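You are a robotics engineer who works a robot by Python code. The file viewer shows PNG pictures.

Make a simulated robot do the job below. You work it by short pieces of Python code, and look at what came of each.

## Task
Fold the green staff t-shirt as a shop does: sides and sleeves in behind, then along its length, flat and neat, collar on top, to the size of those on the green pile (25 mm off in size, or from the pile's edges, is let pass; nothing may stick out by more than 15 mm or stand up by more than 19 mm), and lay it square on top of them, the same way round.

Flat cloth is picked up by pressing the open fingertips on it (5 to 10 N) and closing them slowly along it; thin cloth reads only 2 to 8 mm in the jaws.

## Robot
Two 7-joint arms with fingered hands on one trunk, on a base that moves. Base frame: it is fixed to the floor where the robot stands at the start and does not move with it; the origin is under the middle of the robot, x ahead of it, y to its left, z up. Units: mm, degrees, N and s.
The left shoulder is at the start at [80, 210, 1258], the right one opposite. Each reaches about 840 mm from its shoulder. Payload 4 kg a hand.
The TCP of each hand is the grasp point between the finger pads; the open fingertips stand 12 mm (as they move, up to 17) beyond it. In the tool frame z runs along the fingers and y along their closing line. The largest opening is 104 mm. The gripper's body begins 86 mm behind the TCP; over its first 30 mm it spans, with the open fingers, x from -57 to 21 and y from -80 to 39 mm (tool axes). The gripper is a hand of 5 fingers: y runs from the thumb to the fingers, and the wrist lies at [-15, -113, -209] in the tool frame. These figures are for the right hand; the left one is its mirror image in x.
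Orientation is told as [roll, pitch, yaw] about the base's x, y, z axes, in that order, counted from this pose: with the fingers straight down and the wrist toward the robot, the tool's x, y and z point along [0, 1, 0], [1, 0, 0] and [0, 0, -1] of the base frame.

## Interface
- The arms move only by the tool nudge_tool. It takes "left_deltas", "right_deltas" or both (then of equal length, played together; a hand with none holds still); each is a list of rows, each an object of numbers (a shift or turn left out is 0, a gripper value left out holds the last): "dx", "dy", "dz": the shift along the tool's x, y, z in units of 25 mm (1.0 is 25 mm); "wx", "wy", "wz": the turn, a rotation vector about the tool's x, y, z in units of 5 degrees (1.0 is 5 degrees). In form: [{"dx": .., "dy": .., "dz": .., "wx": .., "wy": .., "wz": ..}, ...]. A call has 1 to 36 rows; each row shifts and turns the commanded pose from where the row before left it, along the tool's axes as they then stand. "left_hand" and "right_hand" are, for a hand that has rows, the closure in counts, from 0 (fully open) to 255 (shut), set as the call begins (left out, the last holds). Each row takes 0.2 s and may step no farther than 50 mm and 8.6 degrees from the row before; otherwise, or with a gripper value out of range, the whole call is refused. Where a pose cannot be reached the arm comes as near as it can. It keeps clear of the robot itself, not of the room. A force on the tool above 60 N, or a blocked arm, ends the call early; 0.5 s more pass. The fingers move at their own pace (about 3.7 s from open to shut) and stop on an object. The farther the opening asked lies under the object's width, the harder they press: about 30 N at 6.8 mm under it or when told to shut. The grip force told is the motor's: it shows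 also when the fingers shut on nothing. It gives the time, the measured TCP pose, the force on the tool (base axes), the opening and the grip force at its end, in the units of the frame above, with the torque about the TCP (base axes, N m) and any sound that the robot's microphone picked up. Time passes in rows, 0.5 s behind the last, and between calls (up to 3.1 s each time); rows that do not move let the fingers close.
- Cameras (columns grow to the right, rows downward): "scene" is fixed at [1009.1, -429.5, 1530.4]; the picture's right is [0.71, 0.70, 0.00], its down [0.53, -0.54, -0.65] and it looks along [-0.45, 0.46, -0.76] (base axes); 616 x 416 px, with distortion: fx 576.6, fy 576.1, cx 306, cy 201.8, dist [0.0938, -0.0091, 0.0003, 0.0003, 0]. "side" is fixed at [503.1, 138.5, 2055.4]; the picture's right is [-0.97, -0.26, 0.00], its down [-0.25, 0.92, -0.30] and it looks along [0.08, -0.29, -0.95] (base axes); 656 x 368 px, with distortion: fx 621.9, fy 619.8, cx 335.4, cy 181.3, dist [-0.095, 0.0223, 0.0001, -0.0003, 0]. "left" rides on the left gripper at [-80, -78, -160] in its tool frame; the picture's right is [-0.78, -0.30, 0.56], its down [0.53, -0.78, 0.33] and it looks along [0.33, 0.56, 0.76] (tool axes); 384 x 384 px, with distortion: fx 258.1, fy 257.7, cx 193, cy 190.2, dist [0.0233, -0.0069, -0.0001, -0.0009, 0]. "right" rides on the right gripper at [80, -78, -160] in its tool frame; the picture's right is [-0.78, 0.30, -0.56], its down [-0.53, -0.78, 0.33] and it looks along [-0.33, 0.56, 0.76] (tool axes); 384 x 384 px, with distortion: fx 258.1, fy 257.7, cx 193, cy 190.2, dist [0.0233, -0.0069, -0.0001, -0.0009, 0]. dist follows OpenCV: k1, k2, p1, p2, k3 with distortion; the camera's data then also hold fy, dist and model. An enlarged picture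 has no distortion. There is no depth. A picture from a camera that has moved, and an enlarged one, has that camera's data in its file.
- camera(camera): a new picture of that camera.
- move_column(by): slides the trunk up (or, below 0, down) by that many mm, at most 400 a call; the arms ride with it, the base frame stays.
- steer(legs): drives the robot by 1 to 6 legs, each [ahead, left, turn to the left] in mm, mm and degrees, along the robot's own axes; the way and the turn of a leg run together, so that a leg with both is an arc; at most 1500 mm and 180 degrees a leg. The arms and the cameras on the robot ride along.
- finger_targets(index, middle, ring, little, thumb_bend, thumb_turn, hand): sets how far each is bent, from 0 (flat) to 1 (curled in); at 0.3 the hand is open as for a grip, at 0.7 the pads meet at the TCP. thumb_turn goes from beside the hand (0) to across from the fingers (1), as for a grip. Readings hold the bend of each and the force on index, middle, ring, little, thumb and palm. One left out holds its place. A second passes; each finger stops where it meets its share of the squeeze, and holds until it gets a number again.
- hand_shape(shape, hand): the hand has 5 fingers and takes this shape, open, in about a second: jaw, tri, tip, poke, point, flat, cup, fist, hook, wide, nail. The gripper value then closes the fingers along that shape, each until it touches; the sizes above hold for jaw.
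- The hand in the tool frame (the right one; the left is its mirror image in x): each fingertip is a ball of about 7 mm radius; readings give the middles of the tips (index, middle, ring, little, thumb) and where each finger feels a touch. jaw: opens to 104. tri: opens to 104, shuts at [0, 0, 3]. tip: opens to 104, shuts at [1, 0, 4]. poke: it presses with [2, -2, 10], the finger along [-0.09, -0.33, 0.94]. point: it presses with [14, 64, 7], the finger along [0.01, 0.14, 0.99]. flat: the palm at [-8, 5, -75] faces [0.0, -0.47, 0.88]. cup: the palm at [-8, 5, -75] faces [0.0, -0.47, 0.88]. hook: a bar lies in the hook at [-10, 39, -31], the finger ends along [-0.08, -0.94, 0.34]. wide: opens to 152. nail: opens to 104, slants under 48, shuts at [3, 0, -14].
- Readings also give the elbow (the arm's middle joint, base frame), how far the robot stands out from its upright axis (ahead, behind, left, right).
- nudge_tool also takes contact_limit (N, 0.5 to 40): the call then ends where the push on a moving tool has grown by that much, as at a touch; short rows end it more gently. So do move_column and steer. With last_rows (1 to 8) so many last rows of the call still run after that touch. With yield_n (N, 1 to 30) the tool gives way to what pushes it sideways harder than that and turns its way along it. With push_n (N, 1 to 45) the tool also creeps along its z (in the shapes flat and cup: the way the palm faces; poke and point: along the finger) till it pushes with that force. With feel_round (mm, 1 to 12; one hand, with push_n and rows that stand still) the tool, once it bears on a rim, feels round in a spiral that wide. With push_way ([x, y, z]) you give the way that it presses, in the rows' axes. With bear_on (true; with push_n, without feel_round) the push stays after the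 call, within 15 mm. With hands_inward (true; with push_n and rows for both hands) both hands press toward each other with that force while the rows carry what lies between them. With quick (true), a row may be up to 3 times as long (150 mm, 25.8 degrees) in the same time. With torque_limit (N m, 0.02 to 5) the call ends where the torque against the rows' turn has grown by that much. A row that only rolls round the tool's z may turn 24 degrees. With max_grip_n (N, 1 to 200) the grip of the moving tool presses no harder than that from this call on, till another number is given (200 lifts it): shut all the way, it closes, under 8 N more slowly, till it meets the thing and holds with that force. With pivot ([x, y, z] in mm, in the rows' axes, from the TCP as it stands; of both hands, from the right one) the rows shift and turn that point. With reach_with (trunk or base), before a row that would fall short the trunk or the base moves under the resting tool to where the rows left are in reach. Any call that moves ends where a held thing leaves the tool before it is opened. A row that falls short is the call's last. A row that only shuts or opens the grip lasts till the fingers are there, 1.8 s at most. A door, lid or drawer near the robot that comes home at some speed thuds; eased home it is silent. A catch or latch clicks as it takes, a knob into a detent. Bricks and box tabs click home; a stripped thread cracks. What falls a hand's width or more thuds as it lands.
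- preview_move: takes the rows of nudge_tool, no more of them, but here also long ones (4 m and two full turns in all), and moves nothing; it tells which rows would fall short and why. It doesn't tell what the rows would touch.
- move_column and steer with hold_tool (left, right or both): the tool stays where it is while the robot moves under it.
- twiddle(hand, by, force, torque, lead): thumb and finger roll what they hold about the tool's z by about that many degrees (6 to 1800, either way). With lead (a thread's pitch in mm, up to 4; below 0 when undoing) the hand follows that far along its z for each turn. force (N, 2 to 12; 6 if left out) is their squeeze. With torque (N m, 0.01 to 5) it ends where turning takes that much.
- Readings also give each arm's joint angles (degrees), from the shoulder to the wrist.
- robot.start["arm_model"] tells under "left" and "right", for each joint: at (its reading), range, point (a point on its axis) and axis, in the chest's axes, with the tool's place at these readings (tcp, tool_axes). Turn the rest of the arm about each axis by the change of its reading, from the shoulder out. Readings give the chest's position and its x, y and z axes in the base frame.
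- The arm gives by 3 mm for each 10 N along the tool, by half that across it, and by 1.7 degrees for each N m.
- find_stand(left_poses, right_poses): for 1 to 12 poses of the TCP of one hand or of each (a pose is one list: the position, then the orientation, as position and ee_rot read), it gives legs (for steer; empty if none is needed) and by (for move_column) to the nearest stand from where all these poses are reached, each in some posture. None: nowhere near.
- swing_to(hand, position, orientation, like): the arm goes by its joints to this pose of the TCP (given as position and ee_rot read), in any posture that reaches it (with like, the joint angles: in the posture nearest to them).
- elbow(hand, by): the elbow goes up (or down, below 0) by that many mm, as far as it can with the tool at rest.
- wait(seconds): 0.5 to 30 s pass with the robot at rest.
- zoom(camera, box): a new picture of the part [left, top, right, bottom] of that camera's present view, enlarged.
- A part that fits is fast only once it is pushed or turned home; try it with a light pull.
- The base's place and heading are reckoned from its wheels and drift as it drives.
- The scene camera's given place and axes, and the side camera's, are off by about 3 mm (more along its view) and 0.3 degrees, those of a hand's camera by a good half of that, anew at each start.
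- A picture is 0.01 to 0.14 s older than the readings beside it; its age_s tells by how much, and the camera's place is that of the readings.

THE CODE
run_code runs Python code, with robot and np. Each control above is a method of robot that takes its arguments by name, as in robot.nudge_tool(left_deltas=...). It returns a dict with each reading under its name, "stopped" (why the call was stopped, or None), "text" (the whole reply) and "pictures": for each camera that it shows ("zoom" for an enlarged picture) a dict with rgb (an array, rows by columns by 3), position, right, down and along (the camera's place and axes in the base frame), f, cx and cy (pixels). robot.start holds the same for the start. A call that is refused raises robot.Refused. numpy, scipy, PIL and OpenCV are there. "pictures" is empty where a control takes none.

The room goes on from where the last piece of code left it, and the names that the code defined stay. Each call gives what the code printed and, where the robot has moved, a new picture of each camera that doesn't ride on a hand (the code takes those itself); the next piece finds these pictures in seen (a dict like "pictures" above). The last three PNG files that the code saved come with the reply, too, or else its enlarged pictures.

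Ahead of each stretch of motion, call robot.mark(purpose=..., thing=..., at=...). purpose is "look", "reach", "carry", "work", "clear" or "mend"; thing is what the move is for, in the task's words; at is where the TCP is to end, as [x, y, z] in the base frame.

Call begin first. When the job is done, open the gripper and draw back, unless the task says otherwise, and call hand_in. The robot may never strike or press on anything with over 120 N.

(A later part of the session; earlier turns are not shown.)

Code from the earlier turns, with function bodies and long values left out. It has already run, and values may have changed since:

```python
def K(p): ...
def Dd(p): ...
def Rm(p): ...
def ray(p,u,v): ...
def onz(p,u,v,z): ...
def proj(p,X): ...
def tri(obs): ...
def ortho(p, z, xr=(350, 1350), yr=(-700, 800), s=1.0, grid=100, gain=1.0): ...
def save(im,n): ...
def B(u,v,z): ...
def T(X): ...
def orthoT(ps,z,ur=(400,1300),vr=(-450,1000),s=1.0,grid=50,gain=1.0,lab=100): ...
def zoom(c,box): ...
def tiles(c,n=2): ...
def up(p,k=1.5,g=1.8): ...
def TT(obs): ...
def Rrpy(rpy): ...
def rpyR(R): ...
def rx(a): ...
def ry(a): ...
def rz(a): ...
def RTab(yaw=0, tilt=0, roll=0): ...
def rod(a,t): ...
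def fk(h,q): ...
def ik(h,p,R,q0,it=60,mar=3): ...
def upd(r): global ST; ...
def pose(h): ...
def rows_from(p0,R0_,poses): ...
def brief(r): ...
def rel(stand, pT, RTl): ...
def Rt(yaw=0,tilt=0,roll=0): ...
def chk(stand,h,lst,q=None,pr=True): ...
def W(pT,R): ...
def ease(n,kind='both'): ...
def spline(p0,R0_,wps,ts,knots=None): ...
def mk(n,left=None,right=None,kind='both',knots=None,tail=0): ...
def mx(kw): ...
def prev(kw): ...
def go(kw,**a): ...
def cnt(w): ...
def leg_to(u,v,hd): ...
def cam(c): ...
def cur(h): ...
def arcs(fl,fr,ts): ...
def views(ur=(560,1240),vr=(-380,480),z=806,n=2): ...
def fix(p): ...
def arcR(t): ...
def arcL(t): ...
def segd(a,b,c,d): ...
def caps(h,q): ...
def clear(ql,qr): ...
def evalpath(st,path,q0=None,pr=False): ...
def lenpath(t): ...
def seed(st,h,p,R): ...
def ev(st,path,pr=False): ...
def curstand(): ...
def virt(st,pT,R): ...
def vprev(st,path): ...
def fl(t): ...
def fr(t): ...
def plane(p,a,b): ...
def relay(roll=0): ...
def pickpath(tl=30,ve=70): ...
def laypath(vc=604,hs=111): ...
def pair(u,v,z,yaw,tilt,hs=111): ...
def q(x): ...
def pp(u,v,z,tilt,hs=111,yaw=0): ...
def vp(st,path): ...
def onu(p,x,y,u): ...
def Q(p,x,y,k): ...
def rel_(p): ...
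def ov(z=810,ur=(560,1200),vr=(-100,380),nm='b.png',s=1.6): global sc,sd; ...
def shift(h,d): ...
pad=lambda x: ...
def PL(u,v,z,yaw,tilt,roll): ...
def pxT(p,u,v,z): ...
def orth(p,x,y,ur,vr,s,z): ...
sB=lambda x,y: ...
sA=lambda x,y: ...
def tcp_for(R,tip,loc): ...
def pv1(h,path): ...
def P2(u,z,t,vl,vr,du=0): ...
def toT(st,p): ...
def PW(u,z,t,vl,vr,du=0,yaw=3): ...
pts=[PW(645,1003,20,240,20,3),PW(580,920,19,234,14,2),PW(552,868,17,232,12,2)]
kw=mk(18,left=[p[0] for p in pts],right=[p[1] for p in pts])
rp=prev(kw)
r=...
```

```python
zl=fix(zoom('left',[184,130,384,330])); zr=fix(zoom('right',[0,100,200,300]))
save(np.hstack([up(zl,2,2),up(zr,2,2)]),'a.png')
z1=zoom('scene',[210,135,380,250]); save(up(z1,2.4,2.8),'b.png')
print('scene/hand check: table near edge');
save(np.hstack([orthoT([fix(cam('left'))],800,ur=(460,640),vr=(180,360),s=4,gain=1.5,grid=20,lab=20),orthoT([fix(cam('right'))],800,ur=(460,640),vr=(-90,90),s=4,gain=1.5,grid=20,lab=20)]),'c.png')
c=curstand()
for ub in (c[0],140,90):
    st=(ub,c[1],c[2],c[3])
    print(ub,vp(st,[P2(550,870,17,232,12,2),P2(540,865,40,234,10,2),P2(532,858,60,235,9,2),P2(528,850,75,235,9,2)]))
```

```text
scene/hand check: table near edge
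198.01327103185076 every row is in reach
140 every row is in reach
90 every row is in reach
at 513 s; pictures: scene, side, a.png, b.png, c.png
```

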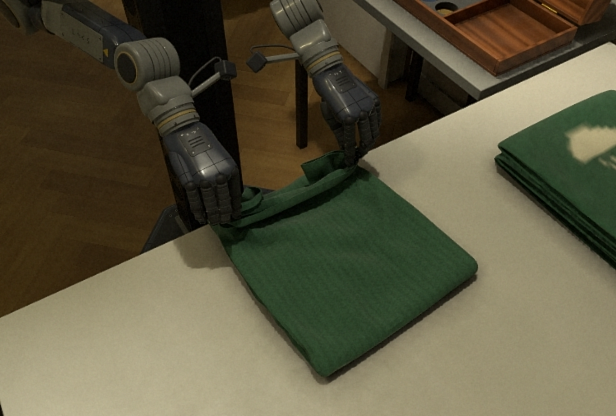

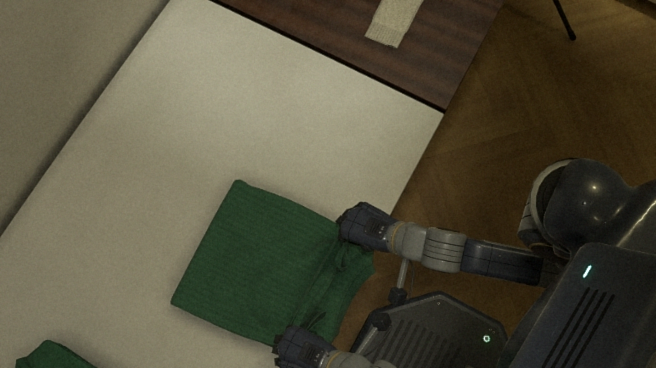

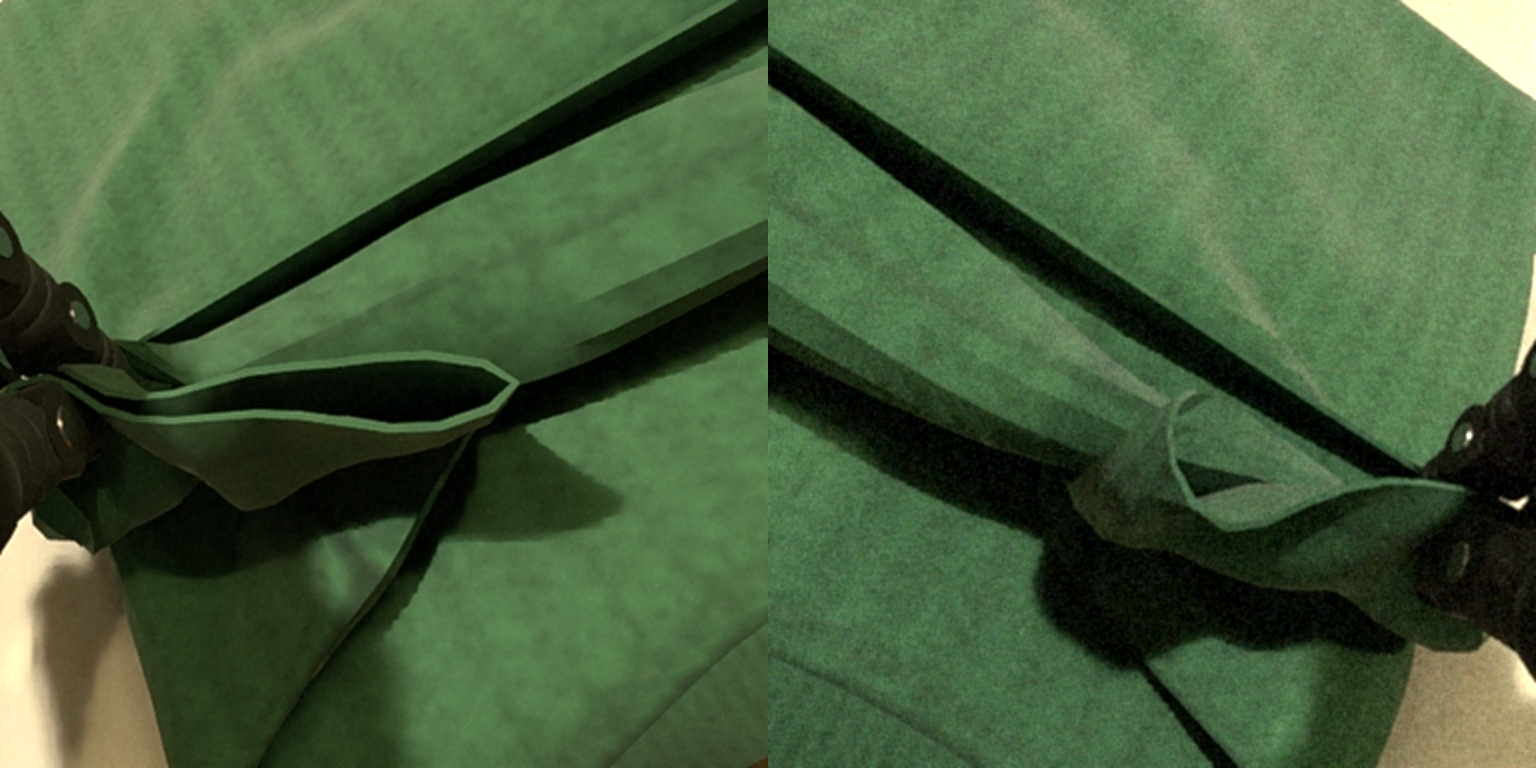

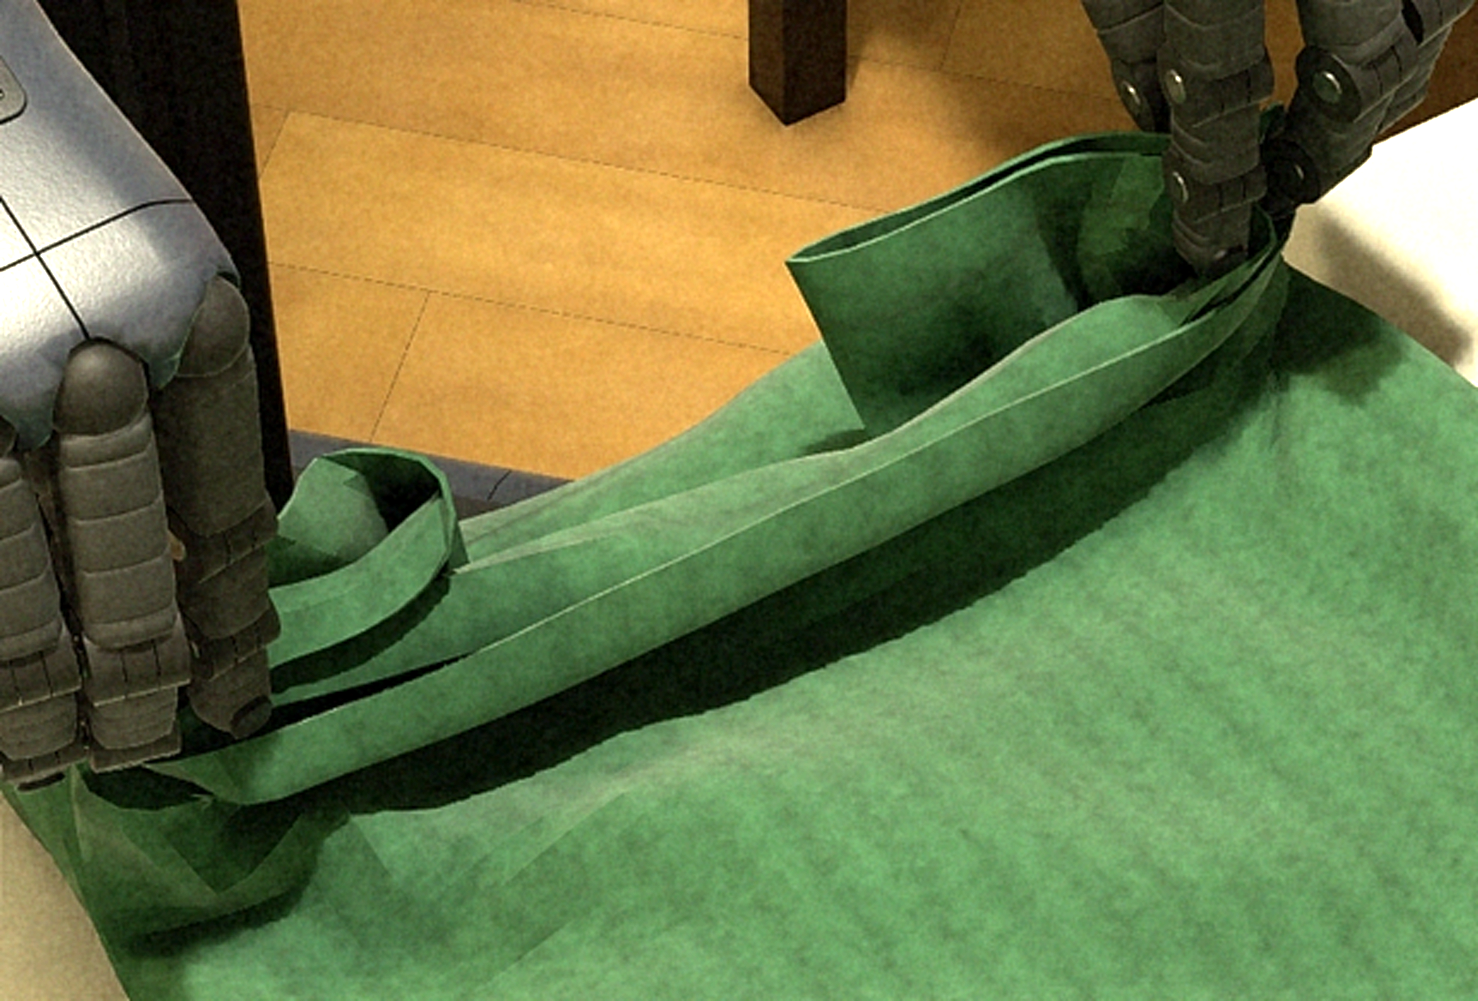

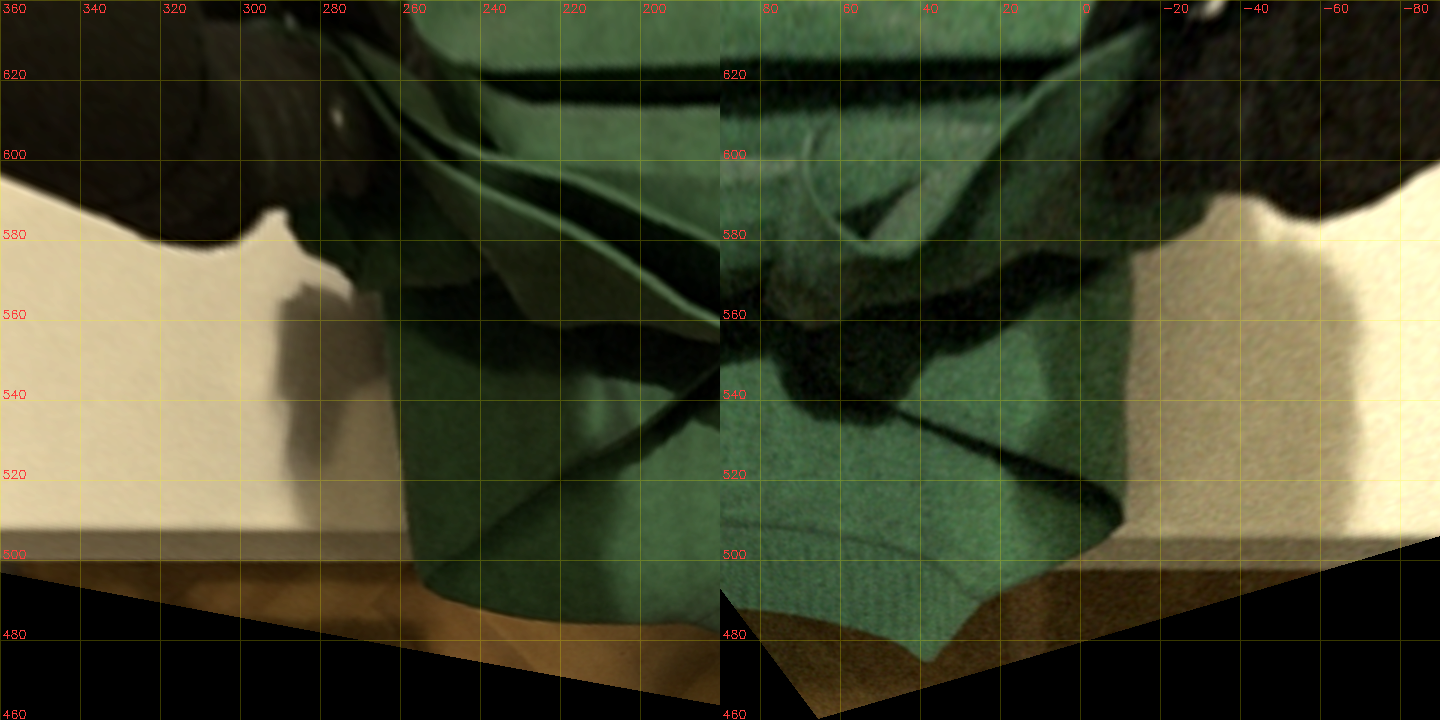

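```python
OFF=np.array([5,6,0.])
print(cur('left')[0],cur('right')[0])
pts=[PW(542,862,30,231,10,2),PW(527,848,42,231,10,3)]
kw=mk(10,left=[p[0] for p in pts],right=[p[1] for p in pts])
rp=prev(kw)
if 'every row is in reach' in rp['text']:
    r=go(kw)
    save(np.hstack([up(cam('left'),2,1.7),up(cam('right'),2,1.7)]),'c.png')
    ov(z=812,ur=(430,900),vr=(-80,380),s=1.7)
    save(up(zoom('scene',[195,120,385,260]),2.4,2.8),'a.png')
```

```text
[559.30582706 230.52395978 866.5       ] [563.43143827  11.03995277 867.2       ]
left_deltas 10 max mm 5.4 max deg 3.4
right_deltas 10 max mm 5.1 max deg 3.4
every row is in reach
left fingertips at the last pose, as now bent (base frame): [[577.0, 97.0, 849.0], [575.0, 117.0, 845.0], [575.0, 133.0, 848.0], [572.0, 149.0, 858.0], [571.0, 107.0, 847.0]]
right fingertips at the last pose, as now bent (base frame): [[532.0, -105.0, 847.0], [524.0, -123.0, 846.0], [519.0, -138.0, 847.0], [510.0, -151.0, 857.0], [520.0, -109.0, 840.0]]
stopped None t 516.2 base [237.3, 92.0, -13.8] chest [237.7, 91.3, 1254.3]
left T [529.3 237.2 848.5] rpyT [ -0.2 -41.7   3.1] F [0.4 0.9 1.6] w 0.0 g 30.0 ff [0.0, 0.0, 0.0, 0.1, 0.1, 0.0] q [-10.4, -42.5, -23.9, 102.5, -122.0, -40.4, 117.8] elb [  80.  402. 1046.]
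right T [535.   16.3 847.1] rpyT [ -0.1 -41.6   3.1] F [-0.1 -2.   2.9] w 0.0 g 29.8 ff [0.0, 0.0, 0.0, 0.0, 0.0, 0.1] q [17.7, -51.0, -13.1, 105.4, -26.7, 23.4, 12.1] elb [  54.    6. 1081.]
at 516 s; pictures: scene, side, c.png, b.png, a.png
```

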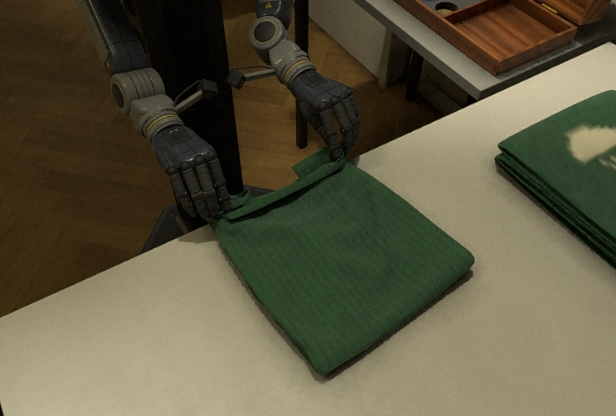

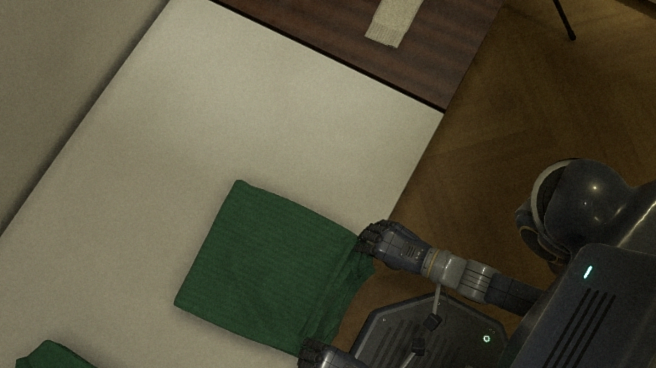

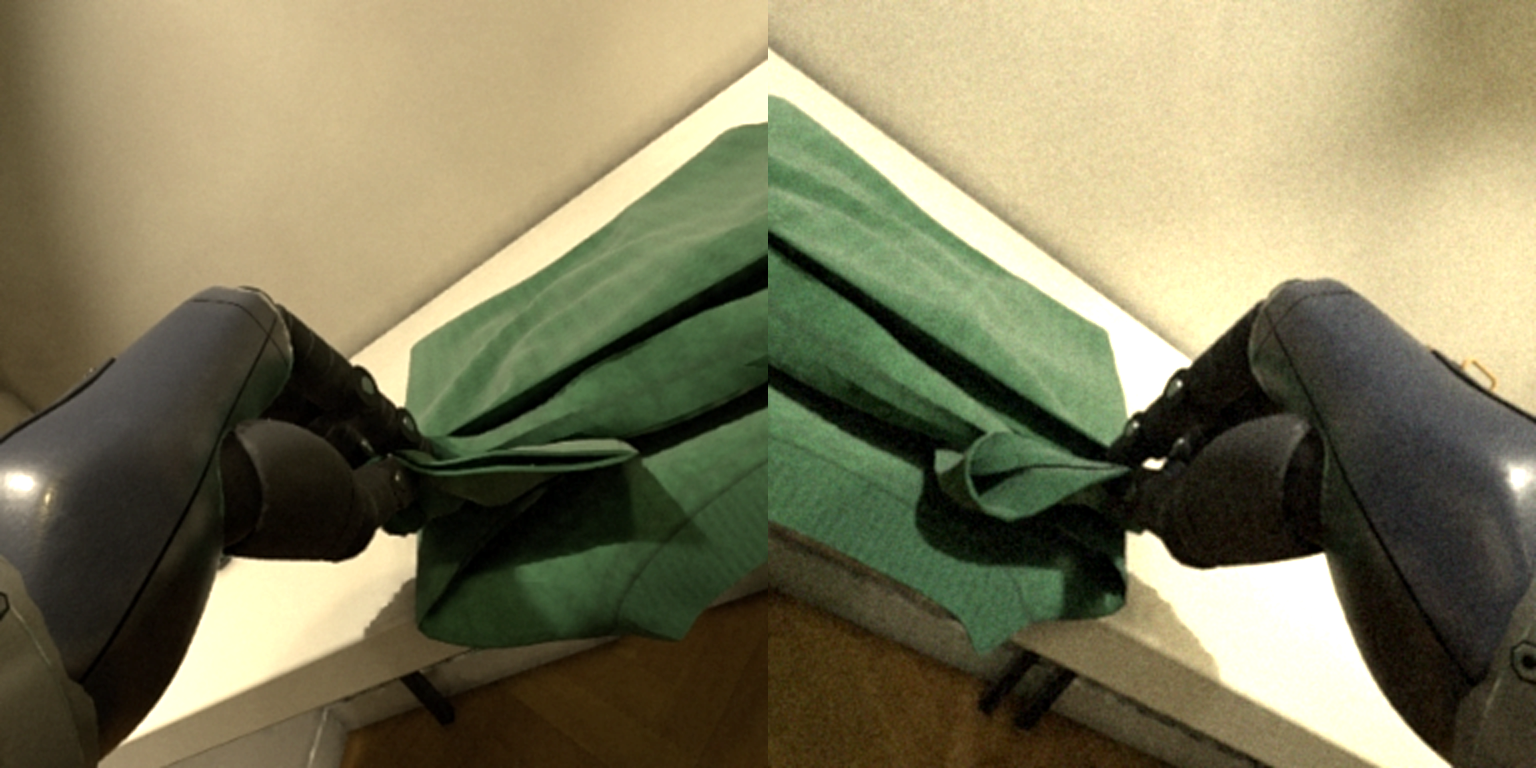

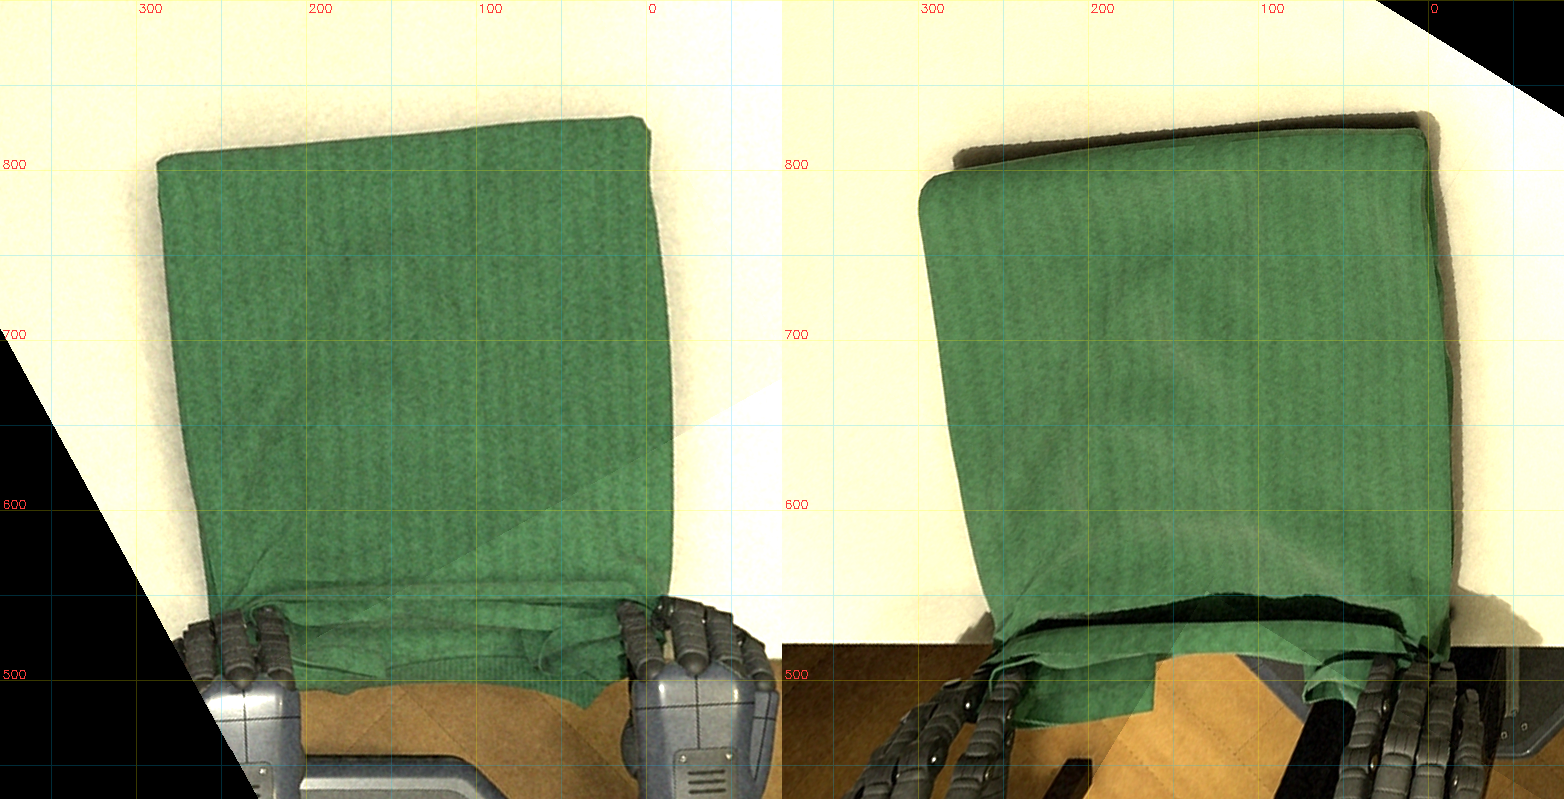

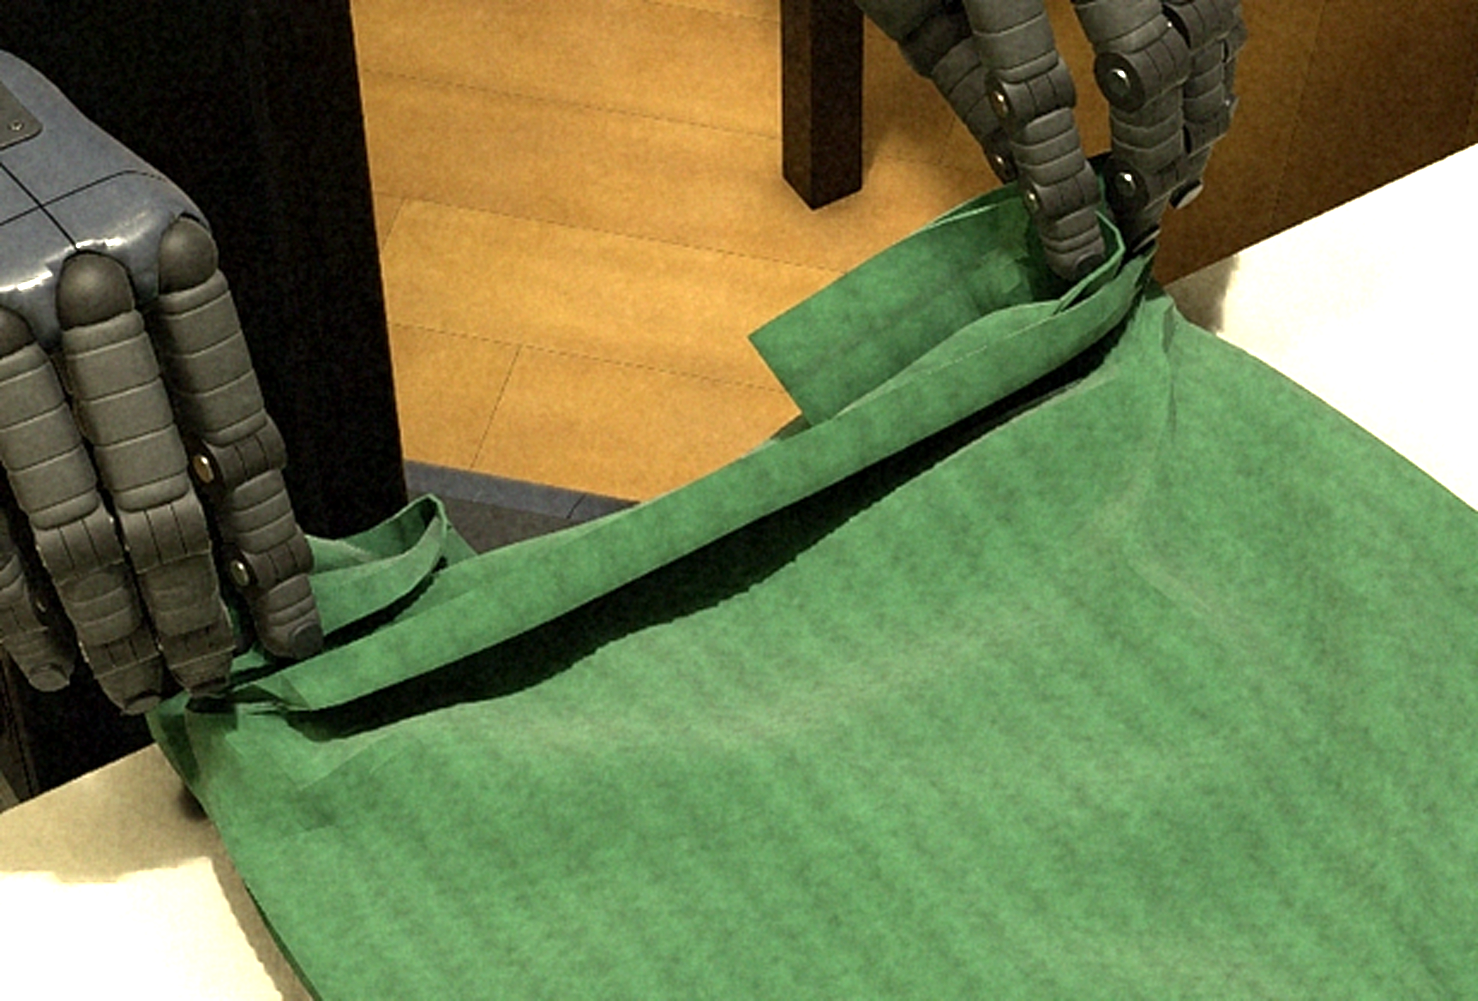

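```python
robot.mark(purpose='clear',thing='green t-shirt, hem',at=W((440,231,846),Rt(3,42))[0].tolist())
r=go(mk(4,left=[W((536,231,842),Rt(3,42))],right=[W((531,10,843),Rt(3,42))]))
kw=mk(8,left=[W((534,231,846),Rt(3,42))],right=[W((529,10,846),Rt(3,42))],kind='lin')
r=go(kw,left_hand=cnt(38),right_hand=cnt(38))
a0=np.hstack([up(cam('left'),2,1.7),up(cam('right'),2,1.7)])
r=upd(robot.steer(legs=[[-95,0,0]])); brief(r); print(curstand())
save(np.vstack([a0,np.hstack([up(cam('left'),2,1.7),up(cam('right'),2,1.7)])]),'c.png')
ov(z=812,ur=(430,900),vr=(-80,380),s=1.7)
save(up(zoom('scene',[195,120,385,260]),2.4,2.8),'a.png')
```

```text
stopped None t 517.8 base [237.3, 92.0, -13.8] chest [237.7, 91.4, 1254.3]
left T [541.1 237.2 841.6] rpyT [ -0.1 -42.1   3. ] F [-0.5  1.2  1.8] w 0.0 g 29.5 ff [0.1, 0.0, 0.1, 0.0, 0.1, 0.0] q [-10.3, -39.9, -23.2, 100.4, -121.4, -40.0, 118.1] elb [  88.  400. 1036.]
right T [536.2  16.3 843. ] rpyT [  0.1 -42.3   3. ] F [ 0.1 -0.8  3.9] w 0.0 g 30.3 ff [0.0, 0.0, 0.1, 0.0, 0.0, 0.0] q [18.0, -50.3, -12.9, 103.9, -26.4, 25.0, 11.9] elb [  56.    6. 1078.]
stopped None t 520.3 base [237.3, 92.0, -13.8] chest [237.7, 91.2, 1254.3]
left T [538.8 237.2 846.4] rpyT [ -0.1 -42.1   3.1] F [0.4 1.  1.7] w 38.4 g 0.0 ff [0.0, 0.0, 0.0, 0.0, 0.0, 0.0] q [-10.4, -40.7, -23.4, 101.5, -121.2, -40.0, 117.5] elb [  86.  401. 1039.]
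right T [533.7  15.9 846.5] rpyT [ -0.1 -41.6   3.2] F [ 0.3 -2.5  2.5] w 38.0 g 0.1 ff [0.0, 0.0, 0.0, 0.0, 0.1, 0.0] q [17.6, -51.1, -12.9, 105.4, -26.6, 23.7, 12.0] elb [  53.    5. 1081.]
stopped None t 522.0 base [141.8, 113.4, -13.8] chest [141.8, 115.1, 1254.3]
left T [440.4 238.5 846.9] rpyT [ -0.1 -42.2   3.2] F [ 0.5 -0.3  1.2] w 38.4 g 0.1 ff [0.1, 0.0, 0.1, 0.1, 0.1, 0.0] q [-10.4, -40.7, -23.4, 101.5, -121.3, -40.0, 117.5] elb [ -12.  401. 1039.]
right T [435.8  17.4 846.9] rpyT [ -0.1 -41.7   3.3] F [-0.6 -1.7  3.7] w 38.0 g 0.1 ff [0.0, 0.0, 0.0, 0.1, 0.0, 0.0] q [17.6, -51.2, -12.9, 105.3, -26.5, 23.7, 12.0] elb [ -43.    5. 1081.]
(np.float64(106.15895425620417), np.float64(137.56352910355443), -0.20000000000000107, 1254.3)
at 522 s; pictures: scene, side, c.png, b.png, a.png
```

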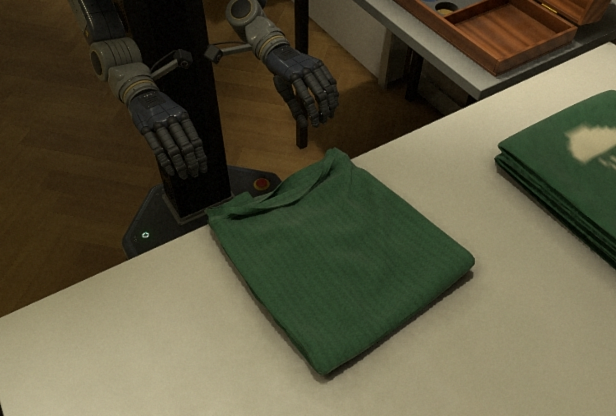

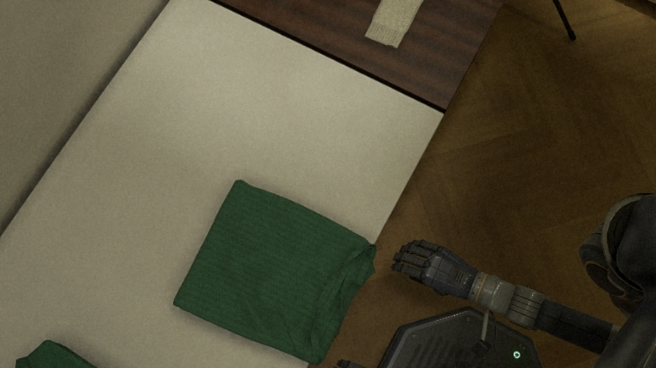

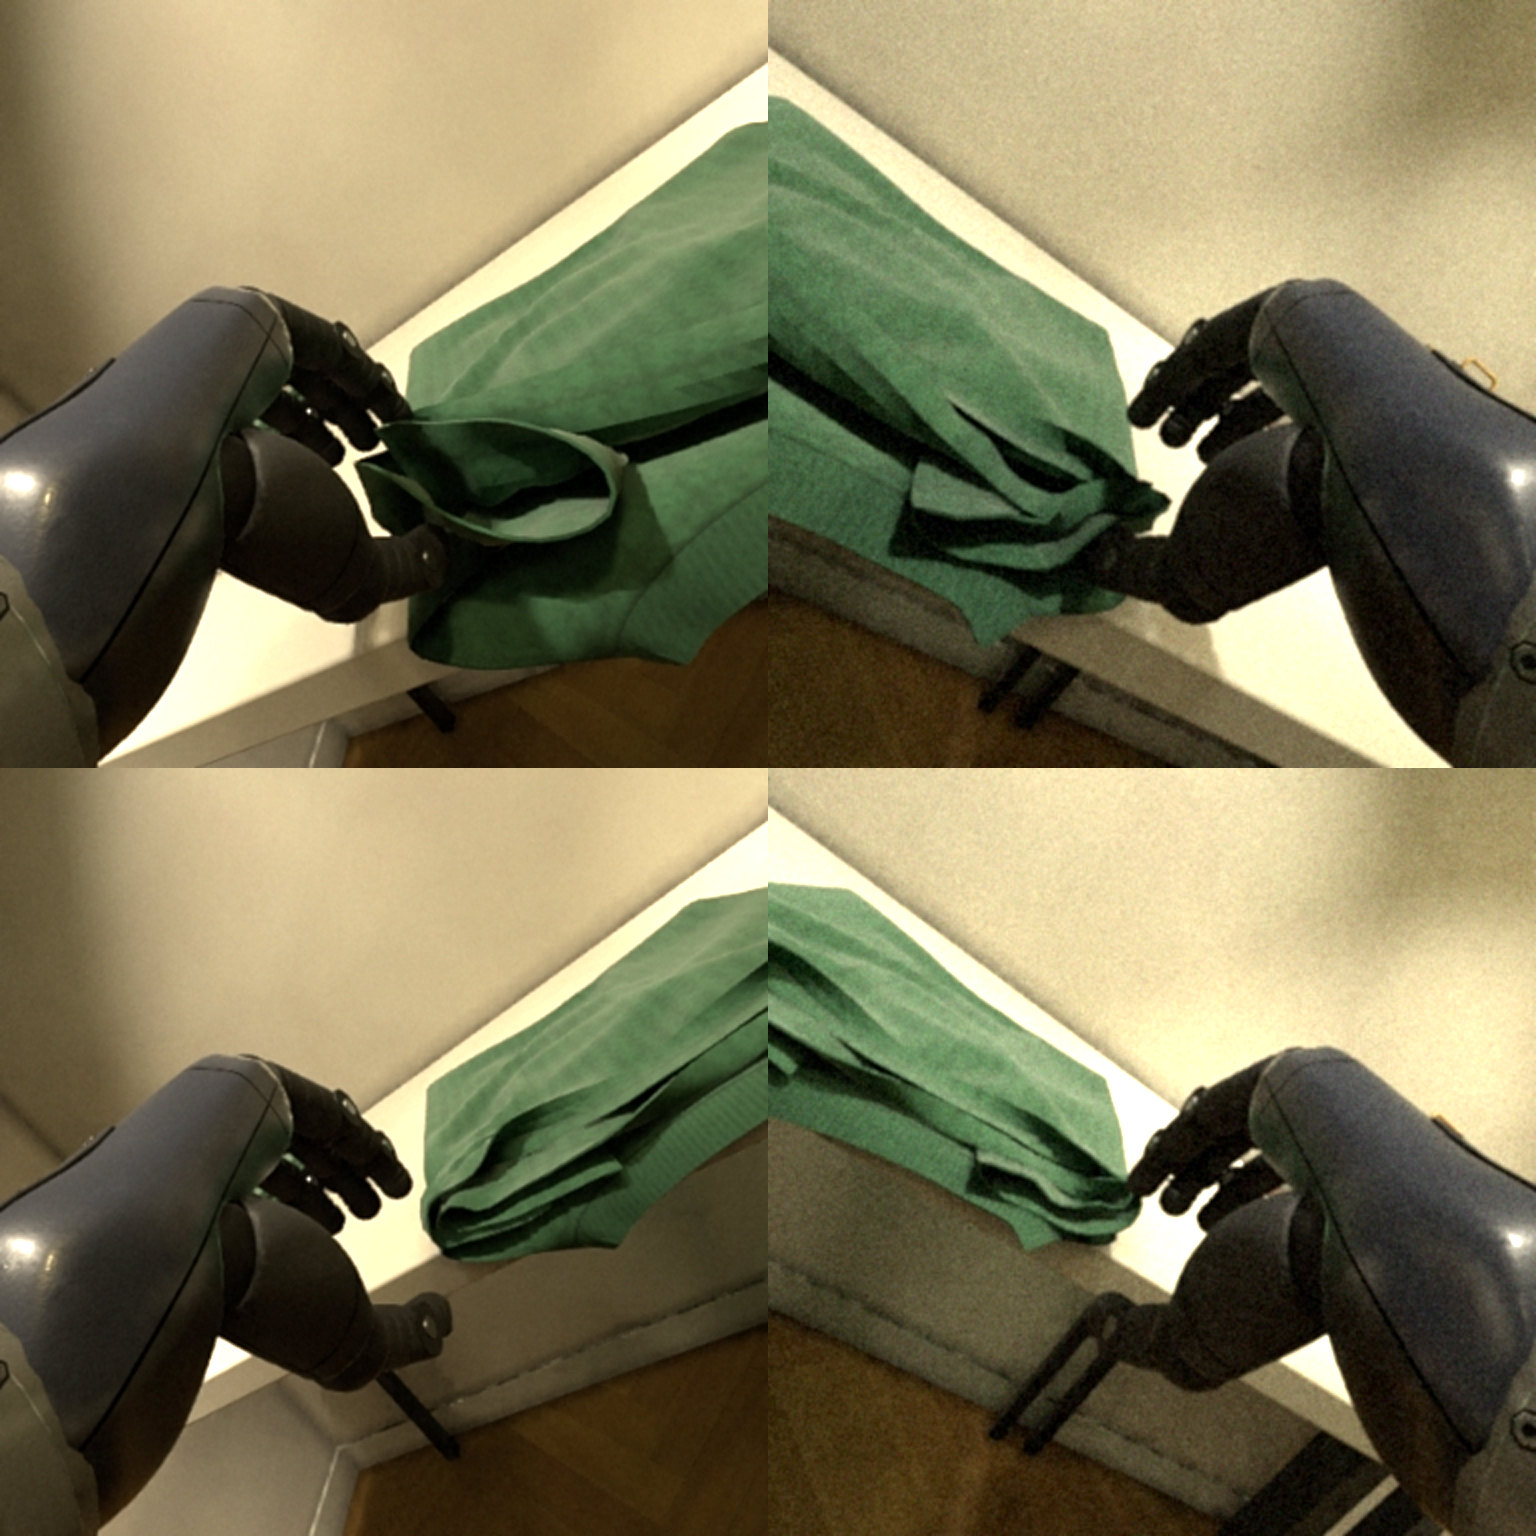

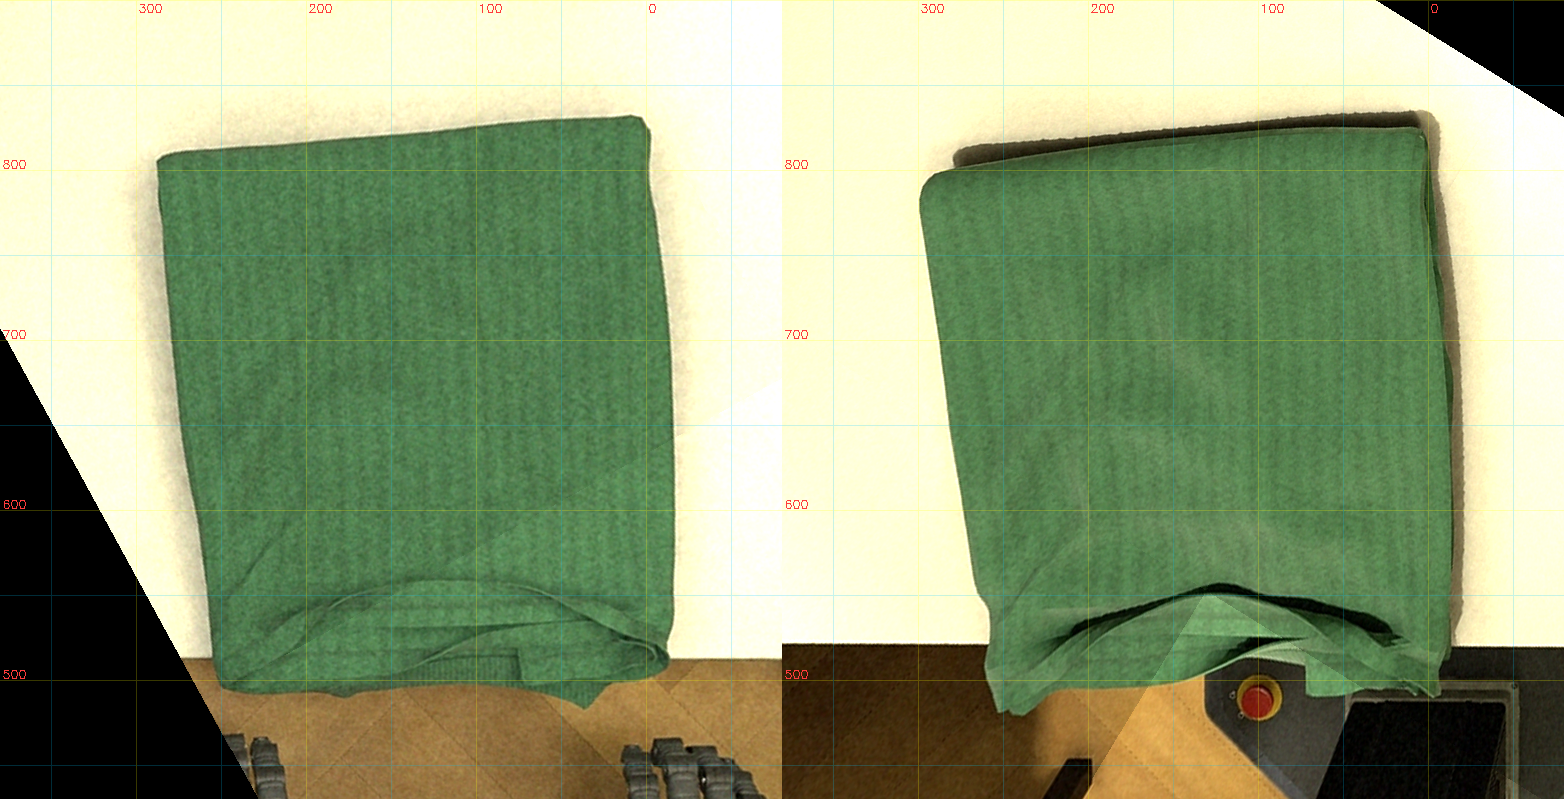

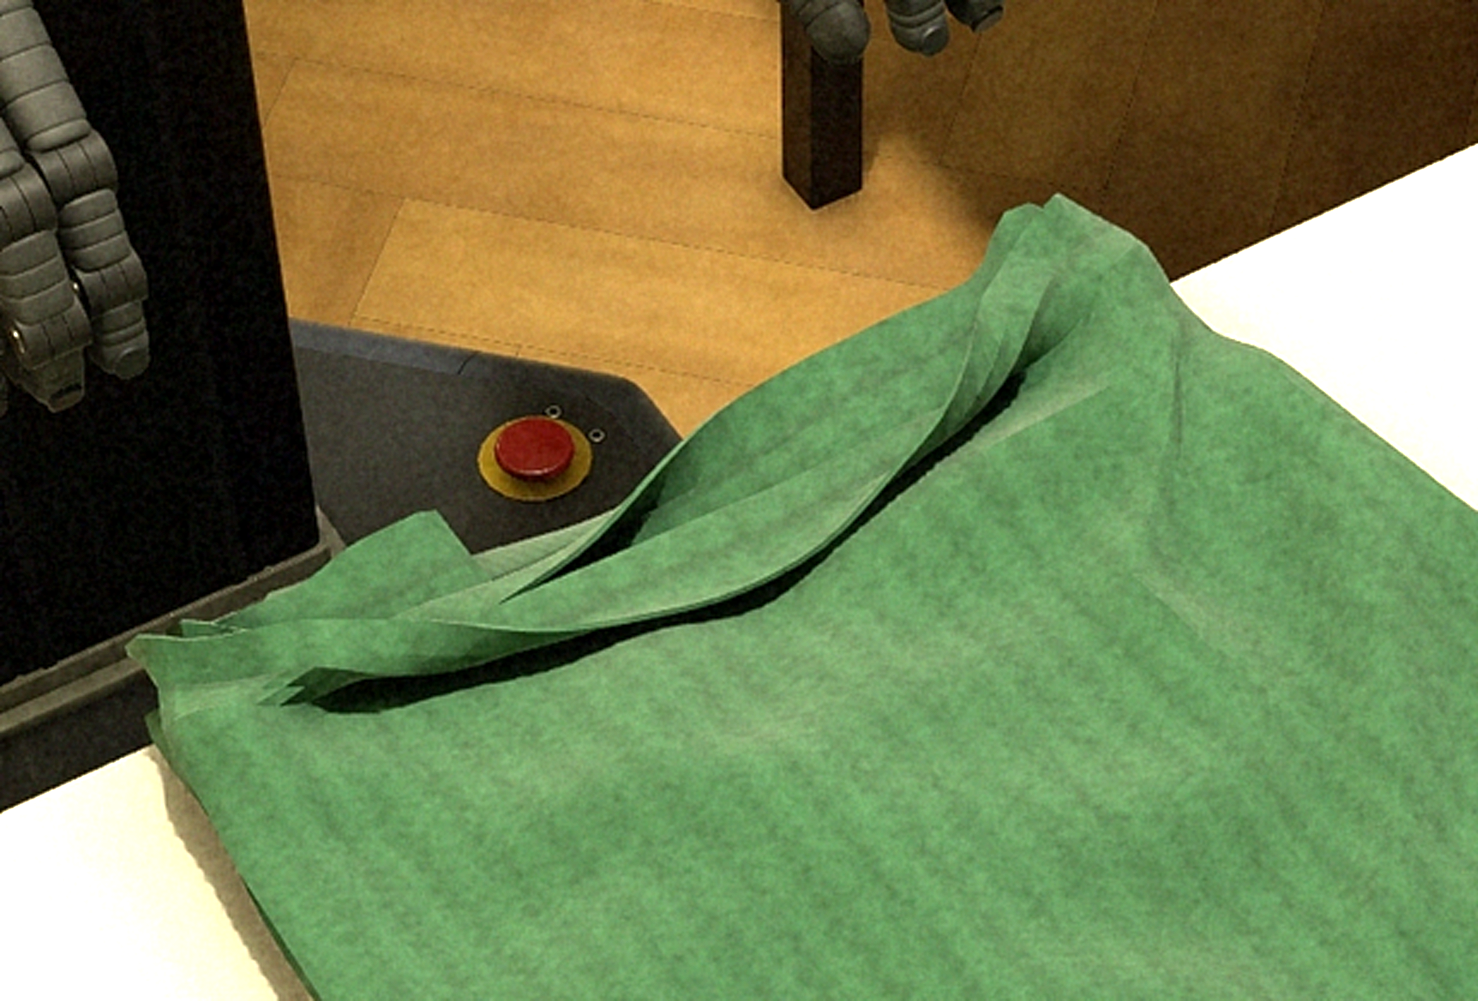

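```python
RB=Rt(3,0)
def fing(u,v,zb,R=RB,half=54): return tcp_for(R,(u,v,zb+8.3),(-2,half,3.6))
wp=[fing(520,70,905,Rt(3,22),45),fing(588,118,862),fing(584,120,813.5),fing(548,119,809.5),fing(512,117,806.5),fing(478,115,805),fing(470,100,850)]
Rs=[Rt(3,22)]+[RB]*6
robot.mark(purpose='mend',thing='turned-back hem of the green t-shirt',at=W(wp[5],RB)[0].tolist())
kw1=mk(20,right=[W(wp[i],Rs[i]) for i in range(3)],left=[W((430,262,875),Rt(3,40)),W((440,275,885),Rt(3,38)),W((445,275,885),Rt(3,38))],knots=np.array([0,.4,.78,1]))
rp=prev(kw1)
print(pv1('right',[(wp[i],Rs[i]) for i in range(7)]))
if 'every row is in reach' in rp['text']:
    r=go(kw1,right_hand=cnt(94))
    save(up(zoom('scene',[195,120,385,260]),2.4,2.8),'a.png')
    save(np.hstack([up(cam('left'),2,1.7),up(cam('right'),2,1.7)]),'c.png')
```

```text
left_deltas 20 max mm 5.9 max deg 0.4
right_deltas 20 max mm 17.9 max deg 4.0
every row is in reach
left fingertips at the last pose, as now bent (base frame): [[527.0, 157.0, 897.0], [530.0, 173.0, 897.0], [532.0, 189.0, 900.0], [528.0, 206.0, 911.0], [486.0, 170.0, 865.0]]
right fingertips at the last pose, as now bent (base frame): [[577.0, -3.0, 821.0], [575.0, -20.0, 821.0], [571.0, -37.0, 825.0], [570.0, -52.0, 837.0], [524.0, 0.0, 822.0]]
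every row is in reach
stopped None t 526.8 base [141.8, 113.4, -13.8] chest [145.0, 114.3, 1253.9]
left T [452.1 281.4 884. ] rpyT [  0.2 -37.8   2.9] F [ 0.1 -0.2  0.7] w 38.4 g 0.1 ff [0.1, 0.0, 0.0, 0.0, 0.0, 0.0] q [-5.5, -47.3, -15.9, 115.6, -110.8, -23.3, 105.6] elb [ -38.  383. 1065.]
right T [537.  125.5 824.4] rpyT [0.  0.  2.9] F [-1.2  0.2  2. ] w 96.3 g 0.1 ff [0.1, 0.0, 0.1, 0.1, 0.0, 0.0] q [32.2, 11.1, -77.3, 98.5, -14.8, -73.9, 45.1] elb [ 227. -111.  959.]
at 527 s; pictures: scene, side, a.png, c.png
```

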